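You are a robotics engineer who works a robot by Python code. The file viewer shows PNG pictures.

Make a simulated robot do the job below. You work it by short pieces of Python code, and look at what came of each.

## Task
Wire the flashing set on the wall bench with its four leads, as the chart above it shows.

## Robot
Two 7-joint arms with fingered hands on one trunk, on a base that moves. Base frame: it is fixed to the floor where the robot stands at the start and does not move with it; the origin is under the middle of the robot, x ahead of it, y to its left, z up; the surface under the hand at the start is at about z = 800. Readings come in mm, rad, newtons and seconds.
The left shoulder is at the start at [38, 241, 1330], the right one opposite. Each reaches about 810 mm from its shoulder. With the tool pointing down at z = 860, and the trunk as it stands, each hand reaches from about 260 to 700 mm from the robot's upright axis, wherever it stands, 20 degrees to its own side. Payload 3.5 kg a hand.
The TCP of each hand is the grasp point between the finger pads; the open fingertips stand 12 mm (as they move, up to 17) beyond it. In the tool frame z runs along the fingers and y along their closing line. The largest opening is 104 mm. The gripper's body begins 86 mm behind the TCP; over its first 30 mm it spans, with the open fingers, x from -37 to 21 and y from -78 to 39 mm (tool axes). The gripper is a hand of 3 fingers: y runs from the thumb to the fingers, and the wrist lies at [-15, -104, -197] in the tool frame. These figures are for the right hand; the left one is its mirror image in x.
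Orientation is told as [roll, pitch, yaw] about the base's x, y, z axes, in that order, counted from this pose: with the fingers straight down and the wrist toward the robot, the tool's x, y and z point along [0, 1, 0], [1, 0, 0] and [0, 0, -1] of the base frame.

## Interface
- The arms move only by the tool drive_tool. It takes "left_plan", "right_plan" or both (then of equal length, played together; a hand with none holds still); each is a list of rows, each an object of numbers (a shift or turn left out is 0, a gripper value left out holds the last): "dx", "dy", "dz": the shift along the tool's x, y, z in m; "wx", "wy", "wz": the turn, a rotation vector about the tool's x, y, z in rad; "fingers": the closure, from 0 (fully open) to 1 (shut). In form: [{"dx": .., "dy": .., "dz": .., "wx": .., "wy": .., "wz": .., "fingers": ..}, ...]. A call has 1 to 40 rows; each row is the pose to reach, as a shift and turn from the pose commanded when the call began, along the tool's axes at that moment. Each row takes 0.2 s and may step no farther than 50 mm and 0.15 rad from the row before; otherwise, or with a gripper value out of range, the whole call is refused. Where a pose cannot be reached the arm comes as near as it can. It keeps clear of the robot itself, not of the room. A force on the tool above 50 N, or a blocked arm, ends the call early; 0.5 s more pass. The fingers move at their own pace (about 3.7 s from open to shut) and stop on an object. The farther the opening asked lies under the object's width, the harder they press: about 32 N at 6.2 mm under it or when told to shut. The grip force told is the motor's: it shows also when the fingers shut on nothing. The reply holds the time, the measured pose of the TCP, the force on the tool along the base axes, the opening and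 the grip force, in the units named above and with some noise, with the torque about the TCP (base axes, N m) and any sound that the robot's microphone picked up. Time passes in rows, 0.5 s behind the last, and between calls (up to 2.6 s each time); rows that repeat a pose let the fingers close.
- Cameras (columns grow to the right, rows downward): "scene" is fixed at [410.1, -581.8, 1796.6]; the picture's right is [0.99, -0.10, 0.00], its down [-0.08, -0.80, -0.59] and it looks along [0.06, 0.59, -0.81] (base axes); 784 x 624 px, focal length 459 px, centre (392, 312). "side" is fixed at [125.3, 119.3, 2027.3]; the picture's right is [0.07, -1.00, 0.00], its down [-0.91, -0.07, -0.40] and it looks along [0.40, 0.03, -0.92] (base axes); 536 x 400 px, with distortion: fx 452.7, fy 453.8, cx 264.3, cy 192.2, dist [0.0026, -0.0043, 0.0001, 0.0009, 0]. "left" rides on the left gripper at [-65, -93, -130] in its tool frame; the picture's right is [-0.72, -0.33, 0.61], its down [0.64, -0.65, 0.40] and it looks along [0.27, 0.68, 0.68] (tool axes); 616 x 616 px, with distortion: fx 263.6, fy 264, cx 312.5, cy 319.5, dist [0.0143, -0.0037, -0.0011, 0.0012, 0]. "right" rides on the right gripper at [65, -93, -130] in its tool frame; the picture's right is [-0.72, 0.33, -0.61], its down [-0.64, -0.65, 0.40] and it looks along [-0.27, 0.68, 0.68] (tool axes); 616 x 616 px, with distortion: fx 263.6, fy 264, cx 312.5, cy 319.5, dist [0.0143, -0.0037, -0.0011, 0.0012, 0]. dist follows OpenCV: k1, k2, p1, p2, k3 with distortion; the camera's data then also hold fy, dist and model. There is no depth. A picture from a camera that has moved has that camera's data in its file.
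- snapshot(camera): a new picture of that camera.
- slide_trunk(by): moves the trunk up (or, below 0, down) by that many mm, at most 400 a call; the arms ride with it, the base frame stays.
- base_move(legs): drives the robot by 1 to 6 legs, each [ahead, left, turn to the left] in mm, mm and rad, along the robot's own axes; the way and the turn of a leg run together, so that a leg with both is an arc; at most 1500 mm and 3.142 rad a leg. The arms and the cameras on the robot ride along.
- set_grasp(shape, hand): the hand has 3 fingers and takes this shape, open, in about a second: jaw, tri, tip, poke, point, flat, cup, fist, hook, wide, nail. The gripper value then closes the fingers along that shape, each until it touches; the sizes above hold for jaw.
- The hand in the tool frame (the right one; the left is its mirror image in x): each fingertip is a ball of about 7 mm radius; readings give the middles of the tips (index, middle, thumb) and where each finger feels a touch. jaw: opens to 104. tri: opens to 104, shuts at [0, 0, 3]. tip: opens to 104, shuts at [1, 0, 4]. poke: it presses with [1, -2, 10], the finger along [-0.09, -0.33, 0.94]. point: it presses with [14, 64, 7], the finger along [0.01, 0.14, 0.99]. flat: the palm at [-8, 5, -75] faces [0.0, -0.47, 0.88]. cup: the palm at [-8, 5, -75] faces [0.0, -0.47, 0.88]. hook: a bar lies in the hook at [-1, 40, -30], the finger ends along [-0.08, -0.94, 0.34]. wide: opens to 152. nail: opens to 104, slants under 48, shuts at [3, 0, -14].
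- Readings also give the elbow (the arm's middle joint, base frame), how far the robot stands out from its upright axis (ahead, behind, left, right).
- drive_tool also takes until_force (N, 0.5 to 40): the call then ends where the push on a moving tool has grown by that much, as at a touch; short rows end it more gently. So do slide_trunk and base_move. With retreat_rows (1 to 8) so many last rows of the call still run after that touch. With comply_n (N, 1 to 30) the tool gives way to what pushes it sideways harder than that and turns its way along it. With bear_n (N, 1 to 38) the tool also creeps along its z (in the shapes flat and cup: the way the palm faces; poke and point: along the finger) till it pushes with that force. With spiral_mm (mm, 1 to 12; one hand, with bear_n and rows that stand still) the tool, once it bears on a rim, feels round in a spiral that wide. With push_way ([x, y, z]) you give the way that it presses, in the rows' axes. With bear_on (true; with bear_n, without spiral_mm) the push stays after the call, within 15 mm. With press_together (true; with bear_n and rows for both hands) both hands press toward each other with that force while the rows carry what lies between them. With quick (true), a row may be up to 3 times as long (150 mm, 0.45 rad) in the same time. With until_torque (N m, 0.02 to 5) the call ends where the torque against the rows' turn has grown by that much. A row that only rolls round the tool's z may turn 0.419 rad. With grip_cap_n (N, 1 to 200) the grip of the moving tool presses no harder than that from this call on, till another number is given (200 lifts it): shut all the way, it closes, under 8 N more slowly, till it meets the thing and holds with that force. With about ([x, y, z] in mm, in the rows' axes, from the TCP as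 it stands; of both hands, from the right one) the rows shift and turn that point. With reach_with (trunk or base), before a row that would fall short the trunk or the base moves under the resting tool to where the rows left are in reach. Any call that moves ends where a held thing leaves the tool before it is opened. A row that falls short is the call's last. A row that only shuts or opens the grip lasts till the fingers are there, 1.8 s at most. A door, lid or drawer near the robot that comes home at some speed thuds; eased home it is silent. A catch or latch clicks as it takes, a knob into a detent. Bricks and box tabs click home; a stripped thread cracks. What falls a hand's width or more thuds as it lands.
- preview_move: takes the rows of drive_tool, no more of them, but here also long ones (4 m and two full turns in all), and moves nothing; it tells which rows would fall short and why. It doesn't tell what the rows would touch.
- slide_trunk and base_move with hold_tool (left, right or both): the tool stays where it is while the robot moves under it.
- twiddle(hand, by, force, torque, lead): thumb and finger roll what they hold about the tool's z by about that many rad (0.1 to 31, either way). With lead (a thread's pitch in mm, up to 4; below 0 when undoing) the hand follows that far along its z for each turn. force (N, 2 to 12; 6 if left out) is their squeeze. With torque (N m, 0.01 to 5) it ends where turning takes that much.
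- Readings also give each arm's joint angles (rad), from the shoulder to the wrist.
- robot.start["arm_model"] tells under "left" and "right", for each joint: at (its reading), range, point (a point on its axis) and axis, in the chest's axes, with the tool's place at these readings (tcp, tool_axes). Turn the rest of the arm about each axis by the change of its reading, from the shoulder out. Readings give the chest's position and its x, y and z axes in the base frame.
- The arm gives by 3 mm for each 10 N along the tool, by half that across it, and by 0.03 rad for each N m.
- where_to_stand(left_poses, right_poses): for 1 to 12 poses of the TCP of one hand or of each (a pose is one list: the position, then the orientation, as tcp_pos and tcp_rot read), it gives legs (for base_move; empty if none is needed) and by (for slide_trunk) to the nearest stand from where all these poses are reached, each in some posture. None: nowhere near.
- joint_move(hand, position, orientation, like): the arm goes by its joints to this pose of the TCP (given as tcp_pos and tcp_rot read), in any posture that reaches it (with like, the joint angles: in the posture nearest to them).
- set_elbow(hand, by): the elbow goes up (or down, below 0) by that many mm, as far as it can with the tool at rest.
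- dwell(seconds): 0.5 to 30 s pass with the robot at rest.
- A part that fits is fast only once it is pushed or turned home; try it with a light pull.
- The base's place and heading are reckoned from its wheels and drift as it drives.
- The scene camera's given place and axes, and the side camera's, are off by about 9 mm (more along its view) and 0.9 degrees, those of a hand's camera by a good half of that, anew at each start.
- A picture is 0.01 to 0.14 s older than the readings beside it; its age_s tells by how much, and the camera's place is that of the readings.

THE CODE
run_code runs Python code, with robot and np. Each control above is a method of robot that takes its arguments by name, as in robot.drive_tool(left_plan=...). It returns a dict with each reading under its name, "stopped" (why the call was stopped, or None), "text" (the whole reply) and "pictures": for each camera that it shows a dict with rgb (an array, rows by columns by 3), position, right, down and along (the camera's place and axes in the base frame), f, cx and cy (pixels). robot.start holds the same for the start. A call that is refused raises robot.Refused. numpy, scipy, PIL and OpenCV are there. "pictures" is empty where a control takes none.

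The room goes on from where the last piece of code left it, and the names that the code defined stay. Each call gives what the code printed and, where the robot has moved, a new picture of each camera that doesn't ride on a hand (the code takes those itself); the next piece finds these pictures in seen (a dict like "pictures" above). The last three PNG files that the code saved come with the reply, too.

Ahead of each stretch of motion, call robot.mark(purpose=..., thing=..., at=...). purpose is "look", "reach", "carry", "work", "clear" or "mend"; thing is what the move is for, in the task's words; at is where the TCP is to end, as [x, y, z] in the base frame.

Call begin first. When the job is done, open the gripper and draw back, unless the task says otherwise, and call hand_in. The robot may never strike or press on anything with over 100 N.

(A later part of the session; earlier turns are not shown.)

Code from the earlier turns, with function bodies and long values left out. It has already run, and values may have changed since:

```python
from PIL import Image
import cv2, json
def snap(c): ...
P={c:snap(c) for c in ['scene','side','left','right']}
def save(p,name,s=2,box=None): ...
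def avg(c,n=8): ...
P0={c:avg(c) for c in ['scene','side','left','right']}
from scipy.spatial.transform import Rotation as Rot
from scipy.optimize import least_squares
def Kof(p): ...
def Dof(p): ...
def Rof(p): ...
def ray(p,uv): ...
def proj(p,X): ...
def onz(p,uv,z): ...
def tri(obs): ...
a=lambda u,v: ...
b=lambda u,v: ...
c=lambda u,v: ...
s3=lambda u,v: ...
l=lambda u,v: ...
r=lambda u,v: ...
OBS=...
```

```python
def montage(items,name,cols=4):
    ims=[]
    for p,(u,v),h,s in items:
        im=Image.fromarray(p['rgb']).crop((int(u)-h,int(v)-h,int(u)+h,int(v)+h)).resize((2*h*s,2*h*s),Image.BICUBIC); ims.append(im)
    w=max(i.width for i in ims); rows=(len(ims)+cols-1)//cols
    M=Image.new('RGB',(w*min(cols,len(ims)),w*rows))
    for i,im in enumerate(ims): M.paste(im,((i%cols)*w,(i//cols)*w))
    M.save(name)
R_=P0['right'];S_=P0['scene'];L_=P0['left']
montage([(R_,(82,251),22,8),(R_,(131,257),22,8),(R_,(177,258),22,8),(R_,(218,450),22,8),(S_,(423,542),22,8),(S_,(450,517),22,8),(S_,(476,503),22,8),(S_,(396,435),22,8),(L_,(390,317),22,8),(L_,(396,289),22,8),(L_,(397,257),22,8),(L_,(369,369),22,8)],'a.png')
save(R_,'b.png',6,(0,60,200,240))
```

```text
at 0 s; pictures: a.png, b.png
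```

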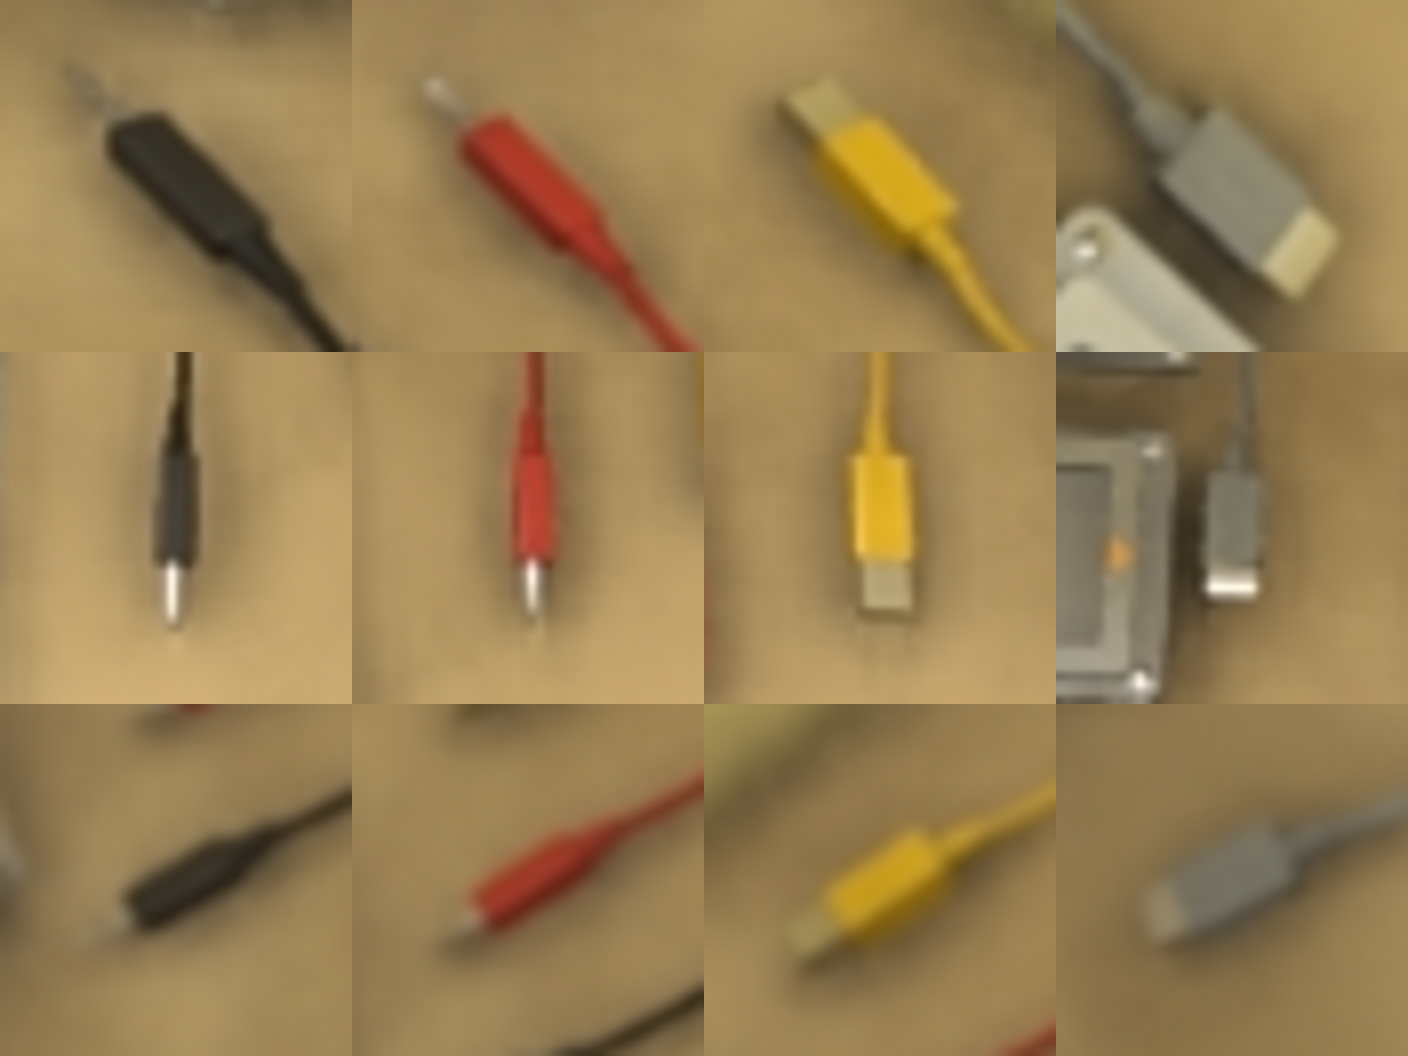

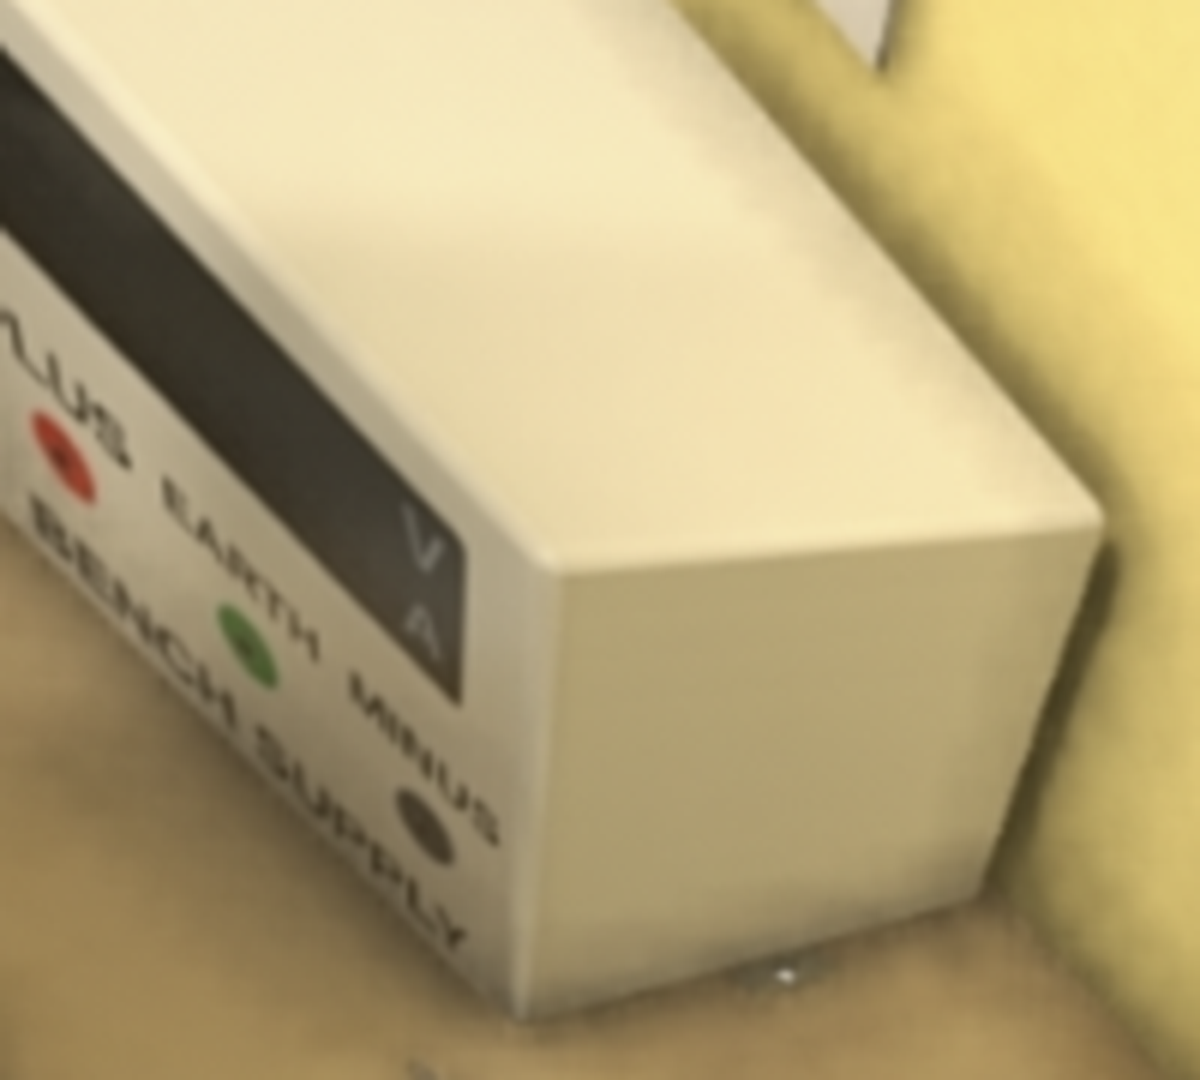

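```python
def adj(p,x):
    q=dict(p); R=Rof(p)@Rot.from_rotvec(x[3:6]).as_matrix().T
    q['position']=p['position']+x[:3]; q['right'],q['down'],q['along']=R; return q
cams=['scene','side','left','right']
cid={id(P0[k]):i for i,k in enumerate(cams)}
OBS['psu_plus']=[c(1228,640),l(618,685),(P0['right'],np.array([63/6-.5,60+458/6-.5]))]
OBS['psu_earth']=[c(1325,663),l(657,659),(P0['right'],np.array([247/6-.5,60+646/6-.5]))]
OBS['psu_minus']=[c(1427,686),l(699,632),(P0['right'],np.array([425/6-.5,60+827/6-.5]))]
names=list(OBS); X0=np.array([tri(OBS[k])[0] for k in names])
zt={'psu_BFR':0,'tableFL':0,'tableBR':0,'base_backR':2,'card_BR':2,'card_BL':2,'screw1':4,'screw2':4,'screw3':4,'screw4':4,'screw5':4,'screw6':4,'psu_screw':3}
def res(x):
    cs=[adj(P0[k],x[6*i:6*i+6]) for i,k in enumerate(cams)]
    X=x[25:].reshape(-1,3); out=[]
    for j,k in enumerate(names):
        for p,uv in OBS[k]: out+=list((proj(cs[cid[id(p)]],X[j])-uv)/0.5)
        if k in zt: out.append((X[j,2]-x[24]-zt[k])/1.5)
    for i in range(4):
        sp,sr=(6,0.009) if i<2 else (3,0.005)
        out+=list(x[6*i:6*i+3]/sp)+list(x[6*i+3:6*i+6]/sr)
    out.append((x[24]-800)/5)
    return np.array(out)
sol=least_squares(res,np.r_[np.zeros(24),800,X0.ravel()],loss='soft_l1',f_scale=2,x_scale='jac')
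x=sol.x; print(sol.cost,x[24])
for i in range(4): print(cams[i],x[6*i:6*i+3],np.degrees(x[6*i+3:6*i+6]))
CAL0={k:x[6*i:6*i+6] for i,k in enumerate(cams)}
C0={k:adj(P0[k],CAL0[k]) for k in cams}
PT=dict(zip(names,x[25:].reshape(-1,3)))
d=PT['blk_TFL']-PT['psu_TFR']; TH=-np.arctan2(d[0],d[1]); print('th',np.degrees(TH))
d=PT['screw1']-PT['screw2']; print(np.degrees(-np.arctan2(d[0],d[1])))
RB=Rot.from_euler('z',TH).as_matrix()  # bench->base
toB=lambda X:np.array(X)@RB
toW=lambda X:np.array(X)@RB.T
for k in names: print(k,PT[k],toB(PT[k]),max(np.linalg.norm(proj(C0[cams[cid[id(p)]]],PT[k])-uv) for p,uv in OBS[k]).round(1))
for nm,o in {'base_backL':a(637,527),'gus1_back':a(573,972),'gus2_back':a(608,628),'gus1_front':a(285,960),'tabfront':a(60,1010),'tabfront2':b(20,1050),'wall':b(915,950),'wall2':a(1030,1350),'tabright':b(500,1383)}.items():
    print(nm,toB(onz(C0['scene'],o[1],x[24]+1)))
```

```text
56.35977287807786 798.9313036733242
scene [-0.88  0.32  3.35] [-0.83  0.85 -0.56]
side [ 1.16 -4.5  -3.03] [-0.58  0.08  0.02]
left [ 3.13  2.82 -1.81] [0.19 0.06 0.3 ]
right [-3.23 -1.64  2.17] [-0.69 -0.3  -0.04]
th -9.169210529088705
-9.114419378189194
card_TL [ 606.48  666.7  1062.73] [ 492.49  754.83 1062.73] 0.6
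card_TR [ 517.96  254.   1064.63] [ 470.86  333.29 1064.63] 0.5
card_BR [370.2  289.5  801.79] [319.34 344.79 801.79] 1.4
card_BL [458.69 701.22 801.5 ] [341.09 765.35 801.5 ] 0.6
base_backR [557.7  246.29 801.15] [511.32 332.01 801.15] 0.3
psu_TFR [599.3  132.42 934.26] [570.54 226.22 934.26] 1.5
psu_TBR [728.24 111.21 937.48] [701.21 225.83 937.48] 0.3
psu_TFL [620.98 277.39 938.09] [568.85 372.8  938.09] 0.3
psu_TBL [749.78 254.91 940.9 ] [699.58 371.13 940.9 ] 0.3
psu_BFR [599.52 133.99 798.86] [570.51 227.81 798.86] 2.0
blue_TFL [653.68 475.47 872.  ] [569.56 573.55 872.  ] 0.1
blue_TBL [768.34 454.38 874.99] [686.12 571.01 874.99] 0.2
red_TFR [659.47 512.5  872.28] [569.37 611.04 872.28] 0.1
red_TBR [756.85 498.38 872.17] [667.76 612.62 872.17] 0.0
red_TBL [779.59 642.1  875.51] [667.31 758.12 875.51] 0.5
blk_TFL [709.87 817.43 872.98] [570.54 920.1  872.98] 0.4
blk_TBL [834.87 796.77 872.96] [697.24 919.63 872.96] 0.3
blk_TBR [817.95 676.48 868.27] [699.7  798.18 868.27] 0.2
screw1 [473.06  71.31 803.29] [455.65 145.78 803.29] 0.4
screw2 [ 436.03 -159.51  802.41] [455.87 -87.99 802.41] 1.0
screw3 [ 289.12 -135.26  802.9 ] [306.98 -87.46 802.9 ] 0.6
screw4 [327.33  95.23 802.85] [307.97 146.17 802.85] 0.3
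screw5 [ 405.97 -524.79  802.53] [ 484.41 -453.4   802.53] 0.3
screw6 [ 443.74 -293.76  802.5 ] [ 484.88 -219.29  802.5 ] 0.3
psu_screw [659.23 114.55 802.  ] [632.55 218.14 802.  ] 2.2
yelA [659.6   27.3  808.69] [646.82 132.06 808.69] 0.6
redA [606.45  67.82 805.97] [587.89 163.59 805.97] 0.3
blkA [565.64 106.3  806.37] [541.48 195.07 806.37] 0.5
gryA [513.66 187.29 803.09] [477.25 266.75 803.09] 0.2
gryB [ 446.81 -210.46  805.05] [ 474.64 -136.57  805.05] 0.3
blkB [ 473.66 -430.04  805.15] [ 536.13 -349.07  805.15] 0.7
redB [ 535.68 -390.2   804.88] [ 591.01 -299.85  804.88] 0.1
yelB [ 593.56 -369.8   804.9 ] [ 644.91 -270.49  804.9 ] 0.1
tableFL [412.16 944.48 798.61] [256.39 998.09 798.61] 0.5
tableBR [ 626.21 -580.12  798.67] [ 710.66 -472.92  798.67] 0.5
psu_plus [616.91 254.11 837.31] [568.54 349.17 837.31] 0.4
psu_earth [609.07 206.32 837.77] [568.41 300.74 837.77] 0.5
psu_minus [601.01 158.25 838.27] [568.12 252.   838.27] 0.2
base_backL [535.56 756.98 799.93]
gus1_back [506.31 418.65 799.93]
gus2_back [520.36 671.67 799.93]
gus1_front [364.48 421.5  799.93]
tabfront [257.63 384.64 799.93]
tabfront2 [ 260.71 -348.11  799.93]
wall [ 710.46 -280.52  799.93]
wall2 [712.15 200.44 799.93]
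tabright [ 504.64 -475.44  799.93]
at 0 s; pictures: none, as the robot has not moved
```

```python
AM=robot.start['arm_model']; ST=robot.start
R0=np.array([[0,1,0],[1,0,0],[0,0,-1.]]).T
def rot2R(e): return Rot.from_euler('xyz',e).as_matrix()@R0
def R2rot(R): return Rot.from_matrix(R@R0.T).as_euler('xyz')
def rv(ax,t):
    x,y,z=ax; K=np.array([[0,-z,y],[z,0,-x],[-y,x,0]]); return np.eye(3)+np.sin(t)*K+(1-np.cos(t))*K@K
AMn={h:dict(at=np.array(AM[h]['at']),pt=np.array(AM[h]['point']),ax=np.array(AM[h]['axis'])/np.linalg.norm(AM[h]['axis'],axis=1)[:,None],tcp=np.array(AM[h]['tcp']),R=np.array(AM[h]['tool_axes']).T,rng=np.array(AM[h]['range'])) for h in AM}
def fk(h,q,chest):
    m=AMn[h]; t,R=chest; pts=[];axs=[]
    for i in range(7):
        p=m['pt'][i]; pts.append(R@p+t); axs.append(R@m['ax'][i])
        Ri=rv(m['ax'][i],q[i]-m['at'][i]); t=t+R@(p-Ri@p); R=R@Ri
    return R@m['tcp']+t,R@m['R'],np.array(pts),np.array(axs)
def chest_of(s): return np.array(s['chest position']),np.array(s['chest axes']).T
from PIL import ImageDraw
def overlay(p,pts,name,box,s,rad=None,col='red'):
    im=Image.fromarray(p['rgb']).crop(box); im=im.resize((im.width*s,im.height*s),Image.BICUBIC); d=ImageDraw.Draw(im)
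    for i,X in enumerate(pts):
        uv=(proj(p,X)+.5-np.array(box[:2]))*s
        rr=3 if rad is None else rad[i]*p['f']/((X-p['position'])@p['along'])*s
        if rr>0: d.ellipse([uv[0]-rr,uv[1]-rr,uv[0]+rr,uv[1]+rr],outline=col)
    if name: im.save(name)
    return im
pts=[];rad=[]
for h in ['left','right']:
    T,R,J,A=fk(h,ST[h+'_joint angles'],chest_of(ST)); print(h,T,ST[h+'_tcp_pos']);print(J)
    print('wrist in tool',(J[5]-T)@R,(J[6]-T)@R,A[6]@R)
    T=np.array(ST[h+'_tcp_pos']);R=rot2R(ST[h+'_tcp_rot'])
    pts+=[J[1],J[3],J[4],(J[4]+J[5])/2,J[5],J[6]];rad+=[55,55,45,45,45,40]
    for f in ST[h+'_fingertips']: pts.append(T+R@f);rad.append(7)
    pts.append(P0[h]['position']);rad.append(18)
overlay(C0['scene'],pts,'a.png',(0,80,460,540),3,rad)
overlay(C0['side'],pts,'b.png',(160,180,536,400),4,rad)
overlay(C0['scene'],[],'c.png',(250,125,450,365),6)
```

```text
left [ 385.44  142.47 1071.82] [383.9, 142.8, 1070.7]
[[  38.68  173.5  1331.02]
 [  38.68  240.5  1331.02]
 [  59.24  241.34 1242.92]
 [ 133.27  233.03 1043.3 ]
 [ 196.61  203.79 1105.75]
 [ 280.66  157.33 1268.92]
 [ 313.82  157.46 1225.  ]]
wrist in tool [  15.08 -104.46 -197.26] [  15.16  -71.37 -153.28] [ 0.  -0.6 -0.8]
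right [ 450.33 -145.51 1087.85] [449.8, -145.7, 1087.4]
[[  38.68 -173.5  1331.02]
 [  38.68 -240.5  1331.02]
 [  85.   -270.59 1259.38]
 [ 216.35 -326.6  1101.18]
 [ 275.1  -273.35 1150.85]
 [ 346.2  -160.49 1285.24]
 [ 379.24 -160.52 1241.32]]
wrist in tool [ -15.1  -104.43 -197.22] [ -15.11  -71.33 -153.35] [0.  0.6 0.8]
at 0 s; pictures: a.png, b.png, c.png
```

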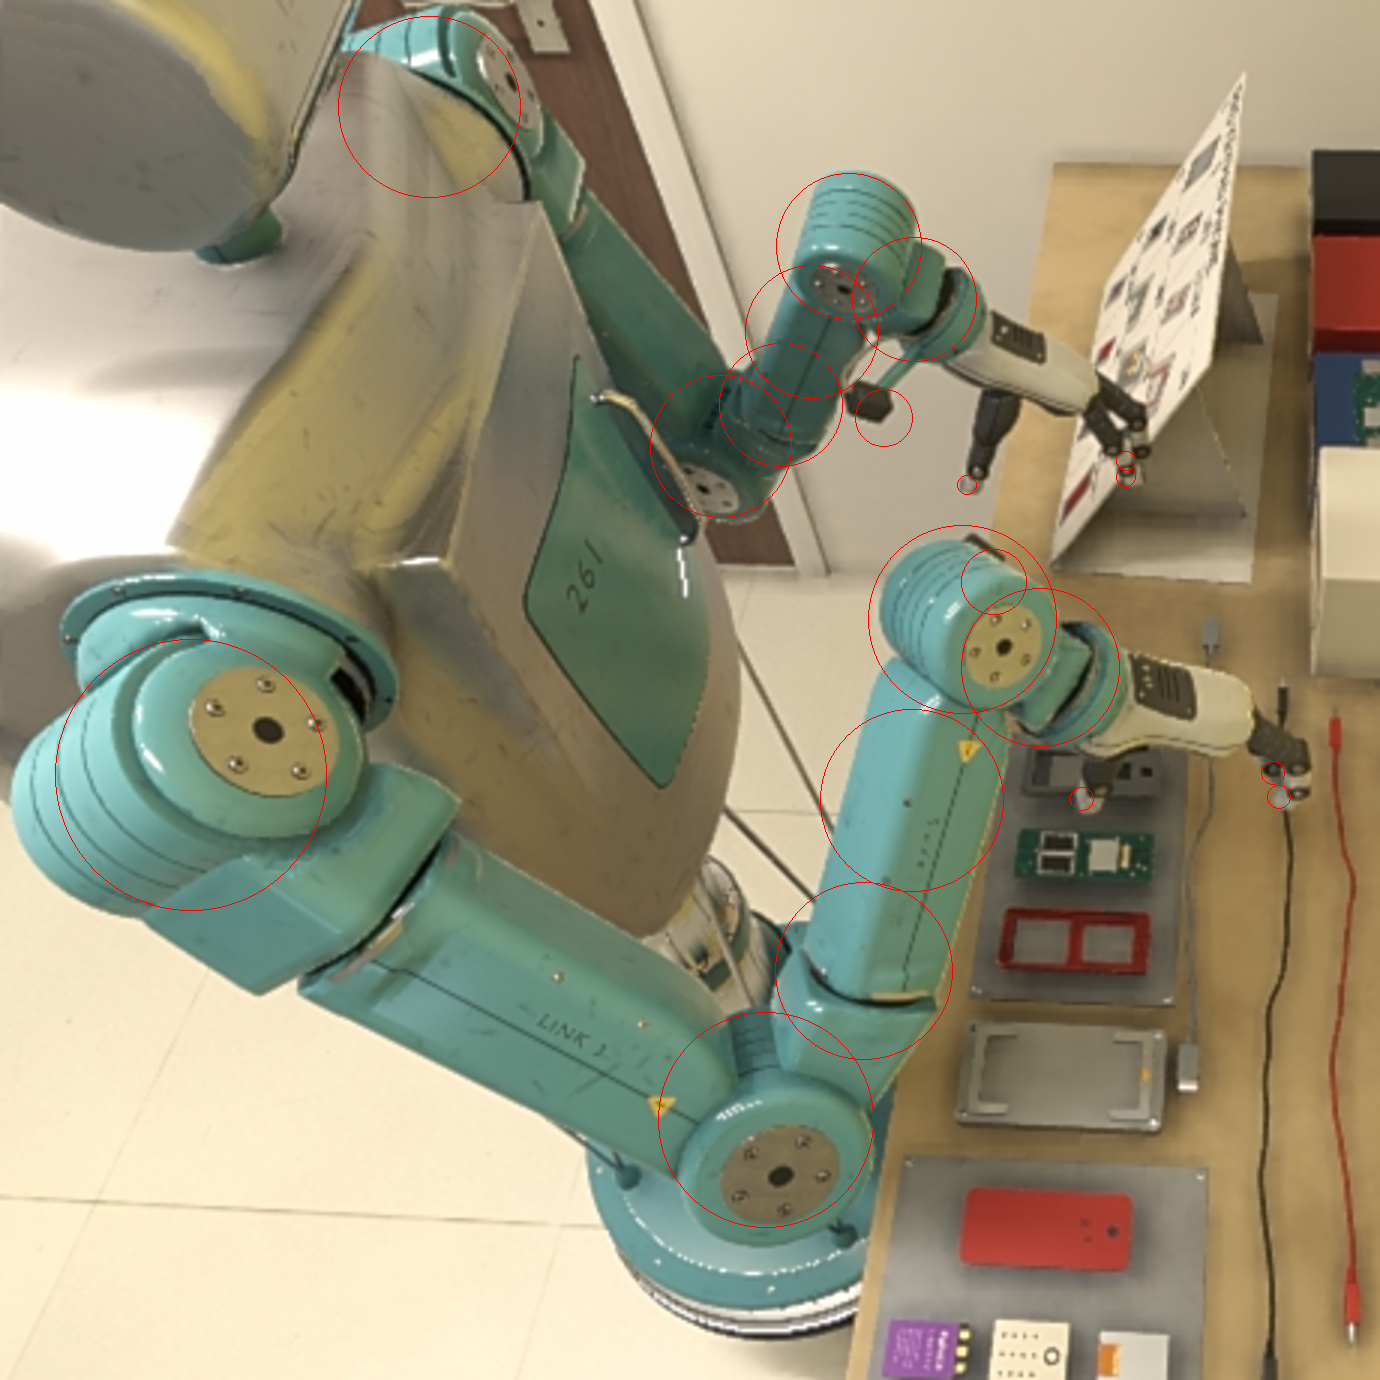

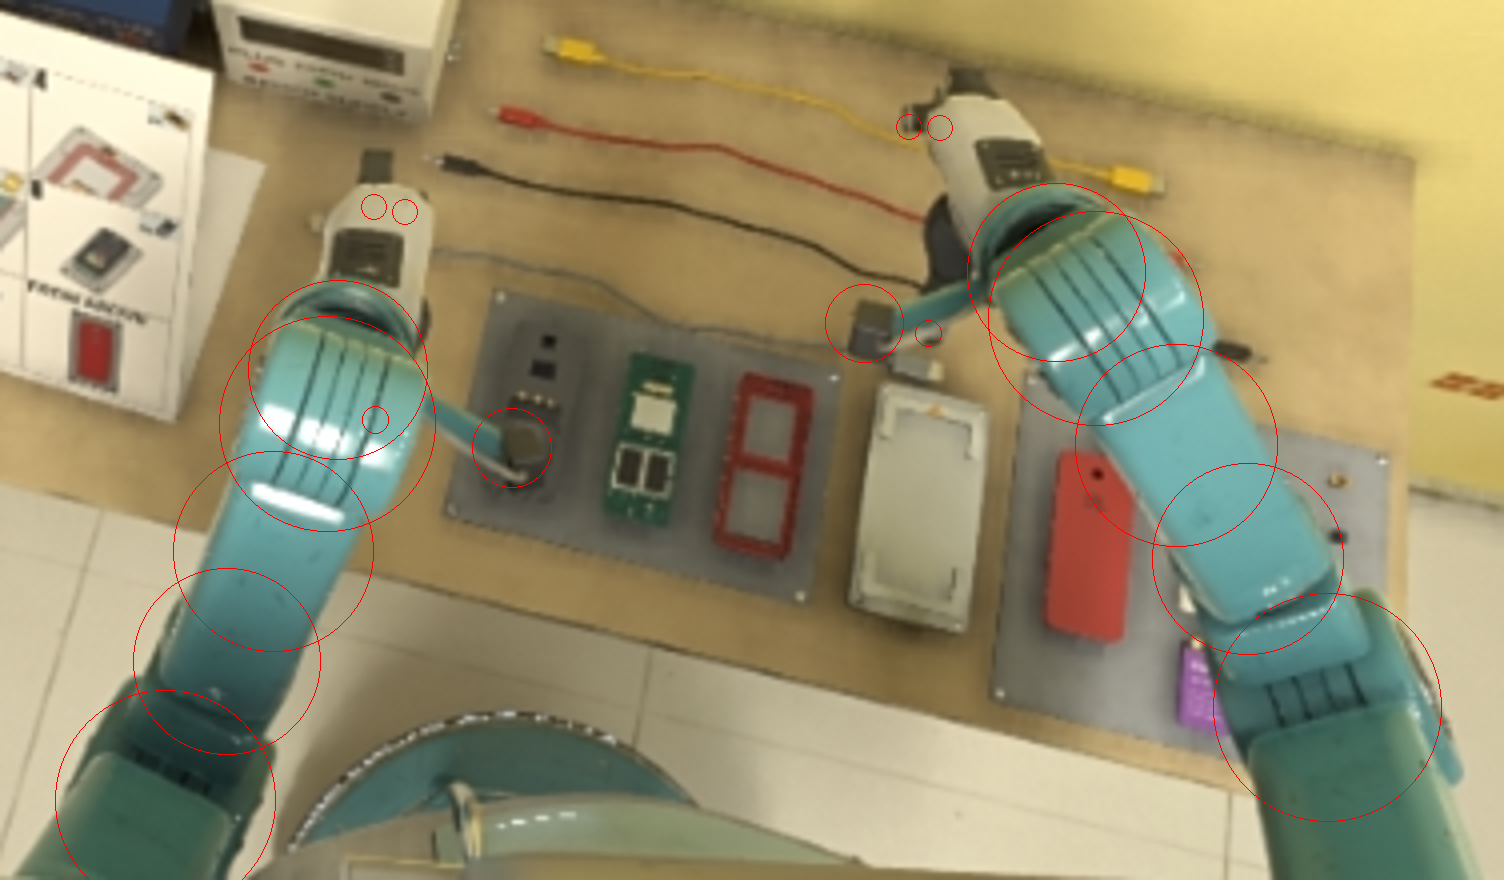

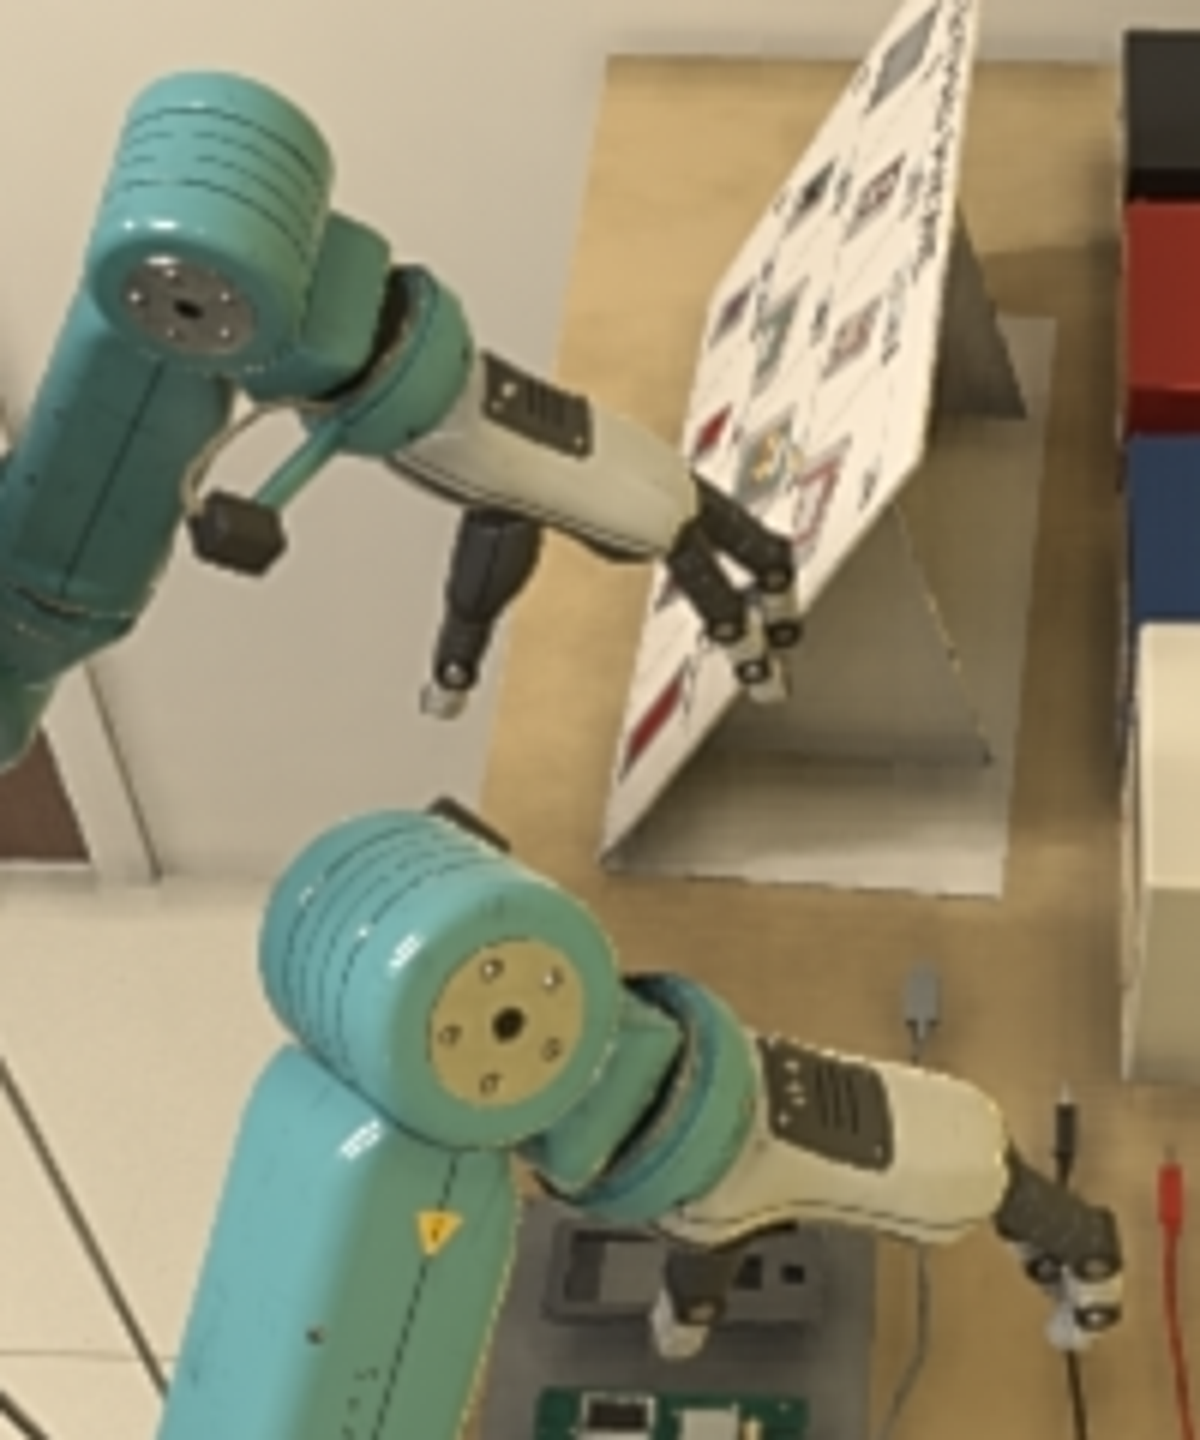

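```python
sc=C0['scene'];sd=C0['side']
print('handle',tri([(sc,np.array([598/3,80+397/3])),(sd,np.array([160+462/4,180+790/4]))]))
def onv(p,uv,v,ax=1):
    o,d=ray(p,uv);o=toB(o);d=toB(d);return o+d*(v-o[ax])/d[ax]
print('gus1',onv(sc,a(475,715)[1],420),'gus2',onv(sc,a(535,410)[1],674))
for uv in [(625,1175),(845,1235)]:
    print('rodfoot',[onz(sc,np.array([uv[0]/3,80+uv[1]/3]),z) for z in (200,250,300)])
for uv in [(720,640),(830,830),(725,810),(815,900),(735,700),(650,935)]:
    print(uv,[onz(sc,np.array([uv[0]/3,80+uv[1]/3]),z).round() for z in (400,600,800,1000)])
print('left wall floor',toB(onz(sc,np.array([900/3,80+577/3]),0)),toB(onz(sd,np.array([200/3,960/3]),0)),toB(onz(C0['left'],np.array([680/2,1180/2]),0)))
save(sc,'a.png',5,(180,260,330,540))
# obstacles (bench frame): oriented boxes
def box(lo,hi): lo=np.array(lo,float);hi=np.array(hi,float);return ((lo+hi)/2,np.eye(3),(hi-lo)/2)
def mkcard(TR,TL,BR):
    TR,TL,BR=map(lambda t:np.array(t,float),(TR,TL,BR))
    e1=TL-TR;w=np.linalg.norm(e1);e1/=w;e2=BR-TR;e2-=e1*(e2@e1);h=np.linalg.norm(e2);e2/=h
    return (TR+e1*w/2+e2*h/2,np.array([e1,e2,np.cross(e1,e2)]).T,np.array([w/2,h/2,2.]))
OB={'card':mkcard([471,333,1064],[492.5,755,1064],[319,345,801]),'psu':box([569.5,226,799],[701,374,939]),'blue':box([569.5,408,799],[688,574,873]),'pcb':box([605,425,799],[650,560,885]),
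'red':box([569.5,611,799],[668,759,873]),'blk':box([569.5,797,799],[700,921,873]),'wall':box([708,-2000,0],[900,2000,3000]),'lwall':box([-2000,1000,0],[900,1200,3000]),'table':box([258,-474,765],[711,998,799])}
GUS=[(np.array([506,419,800.]),np.array([425,423,985.])),(np.array([520,672,800.]),np.array([438,676,985.]))]
def dbox(P,b):
    q=np.abs((P-b[0])@b[1])-b[2]; return np.linalg.norm(np.maximum(q,0),axis=1)+np.minimum(q.max(1),0)
def dseg(P,s):
    d=s[1]-s[0];t=np.clip((P-s[0])@d/(d@d),0,1);return np.linalg.norm(P-s[0]-t[:,None]*d,axis=1)
HS=[('cam',[68,-101,-138],19),('brk',[40,-88,-142],9),('flg',[-15,-64,-143],35),('flg2',[-15,-82,-167],38),('palm',[-10,-40,-112],28),('palm',[-6,-20,-88],24),('palm',[-4,0,-66],22),('thumb',[5,-40,-65],19),('fing',[0,22,-40],16),('thumb',[2,-28,-30],12)]
def spheres(h,q,chest):
    T,R,J,A=fk(h,q,chest); m=np.array([1 if h=='right' else -1,1,1])
    N=[];P=[];r_=[]
    for t in (0.3,0.55,0.8): N.append('upper');P.append(J[1]+(J[3]-J[1])*t);r_.append(55)
    N.append('elbow');P.append(J[3]);r_.append(58)
    for t in np.linspace(0,.88,10): N.append('fore');P.append(J[4]+(J[5]-J[4])*t);r_.append(42)
    N.append('wrist');P.append(J[5]);r_.append(46)
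    for n,p,rr in HS: N.append(n);P.append(T+R@(m*p));r_.append(rr)
    return N,np.array(P),np.array(r_)
def clear(h,q,chest,top=1,frame='B'):
    N,P,r_=spheres(h,q,chest)
    if frame=='W': P=toB(P)
    out=[]
    for k,bx in OB.items():
        d=dbox(P,bx)-r_;i=d.argmin();out.append((round(d[i],1),k,N[i]))
    for g in GUS:
        d=dseg(P,g)-r_;i=d.argmin();out.append((round(d[i],1),'gus',N[i]))
    out.sort();return out[0] if top==1 else out[:top]
def mkchest(u,v,yaw,z=1332,bow=0.049):
    Rz=rv([0,0,1],yaw); return np.array([u,v,z])+Rz@np.array([420*np.sin(bow),0,0]),Rz@rv([0,1,0],bow)
def jac(h,q,chest):
    T,R,J,A=fk(h,q,chest); Jm=np.vstack([np.cross(A,T-J).T/1000,A.T]); return T,R,J,A,Jm
def ik(h,q,chest,T_,R_,it=40):
    q=np.array(q,float);rng=AMn[h]['rng']
    for _ in range(it):
        T,R,J,A,Jm=jac(h,q,chest); e=np.r_[(T_-T)/1000,Rot.from_matrix(R_@R.T).as_rotvec()]
        if np.abs(e).max()<1e-4: return q,True
        dq=Jm.T@np.linalg.solve(Jm@Jm.T+1e-5*np.eye(6),e)
        lock=((q<=rng[:,0]+1e-9)&(dq<0))|((q>=rng[:,1]-1e-9)&(dq>0))
        if lock.any():
            Jm=Jm*(~lock); dq=Jm.T@np.linalg.solve(Jm@Jm.T+1e-4*np.eye(6),e)
        dq*=min(1,0.4/np.abs(dq).max()); q=np.clip(q+dq,rng[:,0],rng[:,1])
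    return q,False
def family(h,q,chest,T_,R_,step=.1,n=45):
    out=[q]
    for sg in (1,-1):
        qq=q.copy();prev=None
        for _ in range(n):
            nv=np.linalg.svd(jac(h,qq,chest)[4])[2][-1]
            nv=nv*sg if prev is None else nv*np.sign(nv@prev)
            prev=nv; q2,ok=ik(h,qq+step*nv,chest,T_,R_,6)
            rng=AMn[h]['rng']
            if not ok or (q2<=rng[:,0]+.01).any() or (q2>=rng[:,1]-.01).any(): break
            qq=q2; out=out+[qq] if sg>0 else [qq]+out
    return out
def Rins(h,lean=0,roll=0):
    # bench frame; lean>0: wrist toward the wall
    return rv([1,0,0],roll)@rv([0,1,0],lean)@rv([0,0,1],np.pi/2 if h=='right' else -np.pi/2)@R0
import time;t0=time.time()
for h,vs,uT,lean in [('left',490,527,0),('left',490,527,.1),('right',680,535,0),('right',860,535,0),('left',650,535,0),('left',720,535,0)]:
  print(h,vs,uT,lean)
  for u0 in (80,130):
    for yaw in (0,.4,.8):
        best=None; sg=1 if h=='right' else -1
        for dv in (-50,100,250):
            v0=min(vs-sg*dv,660)
            ch=mkchest(u0,v0,sg*yaw); T_=np.array([uT,vs,843]);R_=Rins(h,lean)
            q,ok=ik(h,[1.2,.8,-1.2,1.2,1,-.5,0],ch,T_,R_)
            if not ok: continue
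            for qq in family(h,q,ch,T_,R_,.2,20):
                cl=clear(h,qq,ch,9); cc=min(x for x in cl if x[1] in('card','lwall'))
                if best is None or cc[0]>best[0][0]: best=(cc,v0,qq,fk(h,qq,ch)[2][3].round())
        print('  ',u0,yaw,best)
print(time.time()-t0)
```

```text
handle (array([ 134.9 ,   85.94, 1230.84]), [array([ 5.6, -2.1]), array([2.2, 6.6])])
gus1 [458.41 420.   962.61] gus2 [478.44 674.   936.2 ]
rodfoot [array([-188.21,  -45.75,  200.  ]), array([-169.54,  -62.49,  250.  ]), array([-150.87,  -79.23,  300.  ])]
rodfoot [array([  65.17, -141.51,  200.  ]), array([  75.93, -155.26,  250.  ]), array([  86.68, -169.01,  300.  ])]
(720, 640) [array([-72., 565., 400.]), array([ -3., 401., 600.]), array([ 65., 238., 800.]), array([ 134.,   74., 1000.])]
(830, 830) [array([ 78., 264., 400.]), array([126., 144., 600.]), array([173.,  23., 800.]), array([ 220.,  -98., 1000.])]
(725, 810) [array([-46., 307., 400.]), array([ 19., 180., 600.]), array([ 84.,  53., 800.]), array([ 149.,  -74., 1000.])]
(815, 900) [array([ 65., 175., 400.]), array([114.,  67., 600.]), array([163., -41., 800.]), array([ 212., -149., 1000.])]
(735, 700) [array([-46., 467., 400.]), array([ 19., 317., 600.]), array([ 84., 167., 800.]), array([ 149.,   17., 1000.])]
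(650, 935) [array([-117.,  153.,  400.]), array([-42.,  48., 600.]), array([ 33., -57., 800.]), array([ 108., -162., 1000.])]
left wall floor [-72.6  994.67   0.  ] [ 174.78 1008.68    0.  ] [117.03 998.68   0.  ]
left 490 527 0
   80 0 ((np.float64(-4.6), 'card', 'fore'), 440, array([ 1.39,  0.23, -2.34,  1.14,  2.82, -0.41, -1.61]), array([ 406.,  730., 1244.]))
   80 0.4 ((np.float64(-1.1), 'card', 'cam'), 440, array([ 1.42,  0.81, -2.37,  1.61,  2.73, -0.1 , -1.58]), array([ 488.,  750., 1266.]))
   80 0.8 ((np.float64(-1.1), 'card', 'cam'), 440, array([-0.41,  1.25, -0.38,  1.87,  1.41, -0.32, -0.68]), array([ 467.,  792., 1224.]))
   130 0 ((np.float64(-1.1), 'card', 'cam'), 440, array([ 1.43,  0.3 , -2.38,  1.41,  2.71, -0.22, -1.49]), array([ 456.,  750., 1256.]))
   130 0.4 ((np.float64(-1.1), 'card', 'cam'), 440, array([ 0.79,  1.  , -1.53,  1.79,  1.24, -0.43, -0.46]), array([ 470.,  817., 1194.]))
   130 0.8 ((np.float64(-1.1), 'card', 'cam'), 440, array([-0.63,  1.09, -0.17,  2.01,  1.06, -0.42, -0.48]), array([ 474.,  812., 1202.]))
left 490 527 0.1
   80 0 ((np.float64(4.8), 'card', 'fore'), 440, array([ 1.34,  0.21, -2.28,  1.  ,  2.78, -0.59, -1.54]), array([ 404.,  721., 1231.]))
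   80 0.4 ((np.float64(8.0), 'card', 'cam'), 440, array([ 1.41,  0.78, -2.36,  1.52,  2.84, -0.25, -1.62]), array([ 490.,  743., 1264.]))
   80 0.8 ((np.float64(8.1), 'card', 'cam'), 660, array([ 1.3 ,  0.79, -2.16,  1.55,  0.98, -0.13,  0.49]), array([ 570.,  784., 1243.]))
   130 0 ((np.float64(8.0), 'card', 'cam'), 440, array([ 1.4 ,  0.28, -2.34,  1.3 ,  2.73, -0.38, -1.47]), array([ 455.,  745., 1248.]))
   130 0.4 ((np.float64(8.0), 'card', 'cam'), 440, array([ 1.43,  0.81, -2.41,  1.72,  2.75, -0.07, -1.54]), array([ 537.,  753., 1267.]))
   130 0.8 ((np.float64(8.0), 'card', 'cam'), 440, array([-0.57,  1.11, -0.19,  1.95,  1.35, -0.46, -0.67]), array([ 482.,  807., 1202.]))
right 680 535 0
   80 0 ((np.float64(2.6), 'card', 'fore'), 660, array([ 1.33,  0.05, -2.27,  0.95,  2.7 , -0.45, -1.43]), array([ 405.,  425., 1226.]))
   80 0.4 ((np.float64(6.3), 'card', 'cam'), 660, array([ 1.  ,  0.76, -1.67,  1.51,  1.5 , -0.45, -0.58]), array([ 461.,  357., 1191.]))
   80 0.8 ((np.float64(6.3), 'card', 'cam'), 660, array([ 1.46,  1.11, -2.54,  1.83, -0.9 , -0.2 ,  2.14]), array([ 569.,  440., 1284.]))
   130 0 ((np.float64(6.3), 'card', 'cam'), 660, array([ 1.41,  0.09, -2.38,  1.26,  2.72, -0.22, -1.37]), array([ 462.,  411., 1249.]))
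   130 0.4 ((np.float64(6.3), 'card', 'cam'), 660, array([ 0.73,  0.8 , -1.37,  1.69,  1.12, -0.59, -0.36]), array([ 475.,  332., 1155.]))
   130 0.8 ((np.float64(6.3), 'card', 'cam'), 660, array([-0.28,  0.97, -0.38,  1.97,  0.91, -0.6 , -0.32]), array([ 483.,  329., 1154.]))
right 860 535 0
   80 0 None
   80 0.4 ((np.float64(-1.4), 'card', 'cam'), 660, array([ 1.06,  0.2 , -1.65,  0.98,  1.53, -0.52, -0.51]), array([ 458.,  525., 1170.]))
   80 0.8 ((np.float64(-1.4), 'card', 'cam'), 660, array([ 0.56,  0.71, -0.99,  1.52,  0.93, -0.69, -0.16]), array([ 501.,  493., 1125.]))
   130 0 None
   130 0.4 ((np.float64(-1.4), 'card', 'cam'), 660, array([ 0.88,  0.25, -1.41,  1.22,  1.06, -0.66, -0.26]), array([ 485.,  499., 1132.]))
   130 0.8 ((np.float64(-1.4), 'card', 'cam'), 660, array([ 0.48,  0.69, -0.98,  1.67,  0.72, -0.74,  0.03]), array([ 537.,  485., 1112.]))
left 650 535 0
   80 0 ((np.float64(-1.2), 'card', 'cam'), 600, array([ 1.35,  0.24, -2.26,  1.09,  2.71, -0.46, -1.54]), array([ 403.,  892., 1235.]))
   80 0.4 ((np.float64(-1.2), 'card', 'cam'), 600, array([ 1.42,  0.8 , -2.37,  1.58,  2.81, -0.13, -1.65]), array([ 489.,  907., 1267.]))
   80 0.8 ((np.float64(-1.2), 'card', 'cam'), 600, array([ 1.  ,  1.4 , -2.03,  1.84,  1.34,  0.03, -0.36]), array([ 529.,  903., 1276.]))
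   130 0 ((np.float64(-1.2), 'card', 'cam'), 600, array([ 1.43,  0.29, -2.38,  1.37,  2.76, -0.25, -1.54]), array([ 456.,  907., 1255.]))
   130 0.4 ((np.float64(-1.2), 'card', 'cam'), 600, array([ 1.28,  0.91, -2.2 ,  1.76,  1.18, -0.14, -0.15]), array([ 520.,  939., 1248.]))
   130 0.8 ((np.float64(-1.2), 'card', 'cam'), 600, array([-0.56,  0.45,  0.29,  1.99,  1.07, -1.05, -1.  ]), array([ 339.,  929., 1096.]))
left 720 535 0
   80 0 ((np.float64(42.3), 'card', 'fore'), 660, array([ 0.52,  0.02, -0.32,  1.1 ,  0.79, -1.39, -1.36]), array([ 282.,  896., 1075.]))
   80 0.4 ((np.float64(41.2), 'card', 'fore'), 660, array([ 0.13,  0.13,  0.17,  1.58,  0.74, -1.53, -1.32]), array([ 277.,  885., 1036.]))
   80 0.8 ((np.float64(-7.1), 'lwall', 'elbow'), 660, array([ 1.4 ,  1.36, -2.51,  1.84,  1.43,  0.14, -0.39]), array([ 541.,  949., 1291.]))
   130 0 ((np.float64(42.7), 'card', 'fore'), 660, array([ 0.33,  0.02, -0.28,  1.38,  0.71, -1.47, -1.31]), array([ 280.,  897., 1049.]))
   130 0.4 ((np.float64(40.4), 'card', 'fore'), 660, array([-0.02,  0.05,  0.2 ,  1.77,  0.69, -1.56, -1.32]), array([ 276.,  881., 1029.]))
   130 0.8 ((np.float64(-10.5), 'lwall', 'elbow'), 660, array([ 1.33,  1.36, -2.52,  1.99, -1.04, -0.25,  2.02]), array([ 588.,  953., 1286.]))
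2.5250303745269775
at 0 s; pictures: a.png
```

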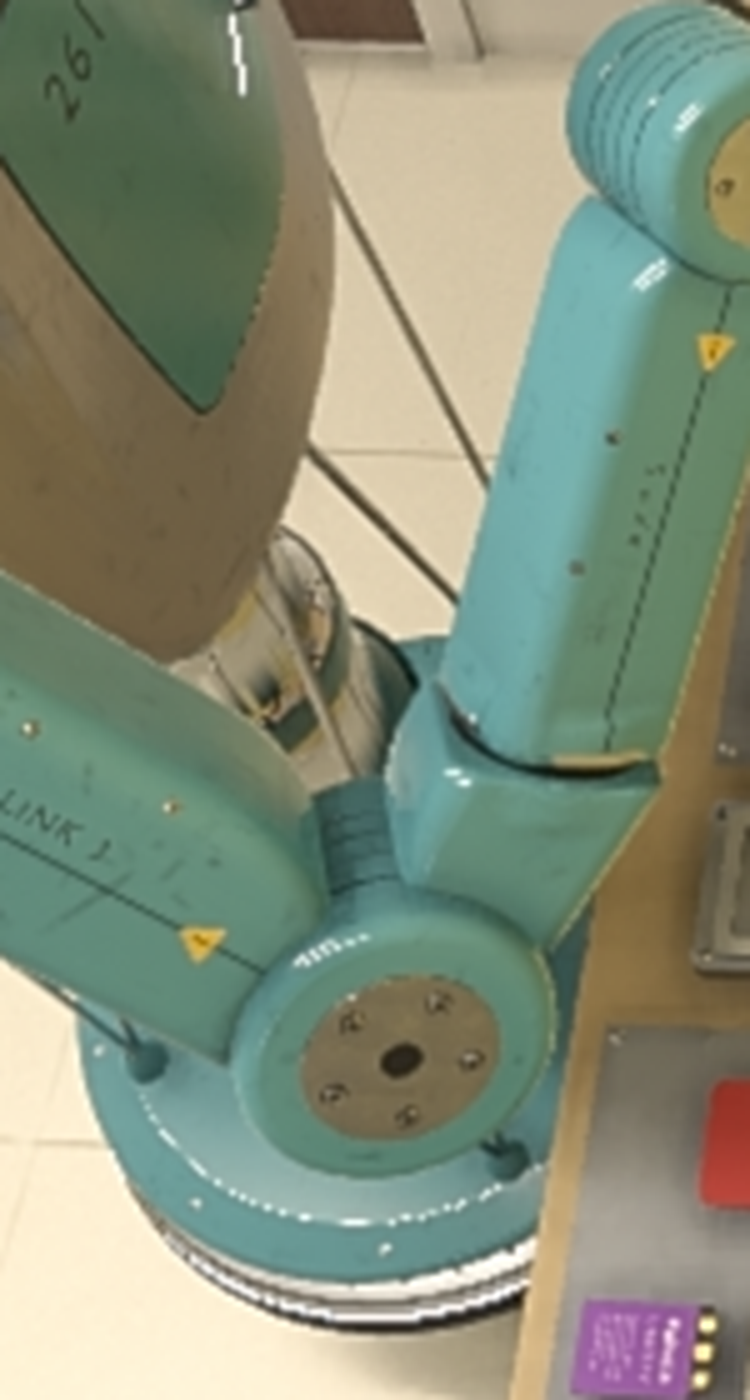

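```python
GUS=[(np.array([506,419,800.]),np.array([442,423,1015.])),(np.array([520,672,800.]),np.array([455,676,1015.]))]
S=dict(ST); LOG=[]
def upd(r,show=True):
    global S
    S={**S,**{k:v for k,v in r.items() if k!='pictures'}}; LOG.append(dict(S))
    if show: print(r['text'])
    return r
def stance(s=None):
    x_,y_,th=(s or S)['robot x, y, heading']; p=toB([x_,y_,0]); return np.array([p[0],p[1],th-TH])
def leg(fr,to):
    th=to[2]-fr[2]; D=rv([0,0,1],fr[2])[:2,:2].T@(np.array(to[:2])-fr[:2])
    if abs(th)>1e-4:
        V=np.array([[np.sin(th),-(1-np.cos(th))],[1-np.cos(th),np.sin(th)]])/th; D=np.linalg.solve(V,D)
    return [float(D[0]),float(D[1]),float(th)]
print(robot.snapshot(camera='side').keys())
lg=leg(stance(),np.array([-15,510,0.])); print(stance(),lg)
robot.mark(purpose='reach',thing='card stand in front of the sockets',at=toW([369,653,1071]).round().tolist())
upd(robot.base_move(legs=[lg])); print(stance())
P1={k:avg(k,4) for k in cams}
save(P1['left'],'a.png',2);save(P1['right'],'b.png',2);save(P1['scene'],'c.png',3,(100,0,540,420))
```

```text
dict_keys(['stopped', 'text', 'taken', 'pictures'])
[-1.77 -2.21  0.16] [27.52744752994375, 512.1823279615674, -0.1590329135411292]
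time: 3.1
left_tcp_pos: [472.6, 586.1, 1070.5]
left_tcp_rot: [0.0, 0.0, -0.16]
left_contact_force: [-0.3, 0.5, -0.1]
left_ft_torque: [-0.01, -0.02, -0.02]
left_width: 103.6
left_gripper_force: 0.0
left_shape: jaw
left_fingertips: [[-6.0, 57.9, 2.5], [11.5, 59.7, 3.9], [0.6, -58.2, 2.7]]
left_joint angles: [0.278, 0.009, -0.363, 2.405, -0.152, -2.004, 0.272]
left_elbow: [237.6, 718.2, 1043.9]
right_tcp_pos: [491.6, 291.7, 1087.3]
right_tcp_rot: [0.0, -0.001, -0.161]
right_contact_force: [-0.3, 0.7, -0.7]
right_ft_torque: [0.02, 0.04, 0.0]
right_width: 103.6
right_gripper_force: 0.1
right_shape: jaw
right_fingertips: [[5.9, 58.4, 3.7], [-11.0, 59.2, 3.9], [0.4, -59.2, 1.8]]
right_joint angles: [0.623, 0.339, -0.552, 2.175, 0.264, -1.92, 0.686]
right_elbow: [230.9, 152.3, 1102.0]
trunk travel left (down, up): [-425.0, 329.0]
robot x, y, heading: [73.2, 510.1, -0.159]
stands out: [526.0, 240.0, 298.0, 396.0]
chest position: [88.1, 505.0, 1331.8]
chest axes: [[0.9858, -0.1603, -0.0494], [0.1605, 0.987, 0.0007], [0.0486, -0.0086, 0.9988]]
[ -9.02 515.25   0.  ]
at 3 s; pictures: scene, side, a.png, b.png, c.png
```

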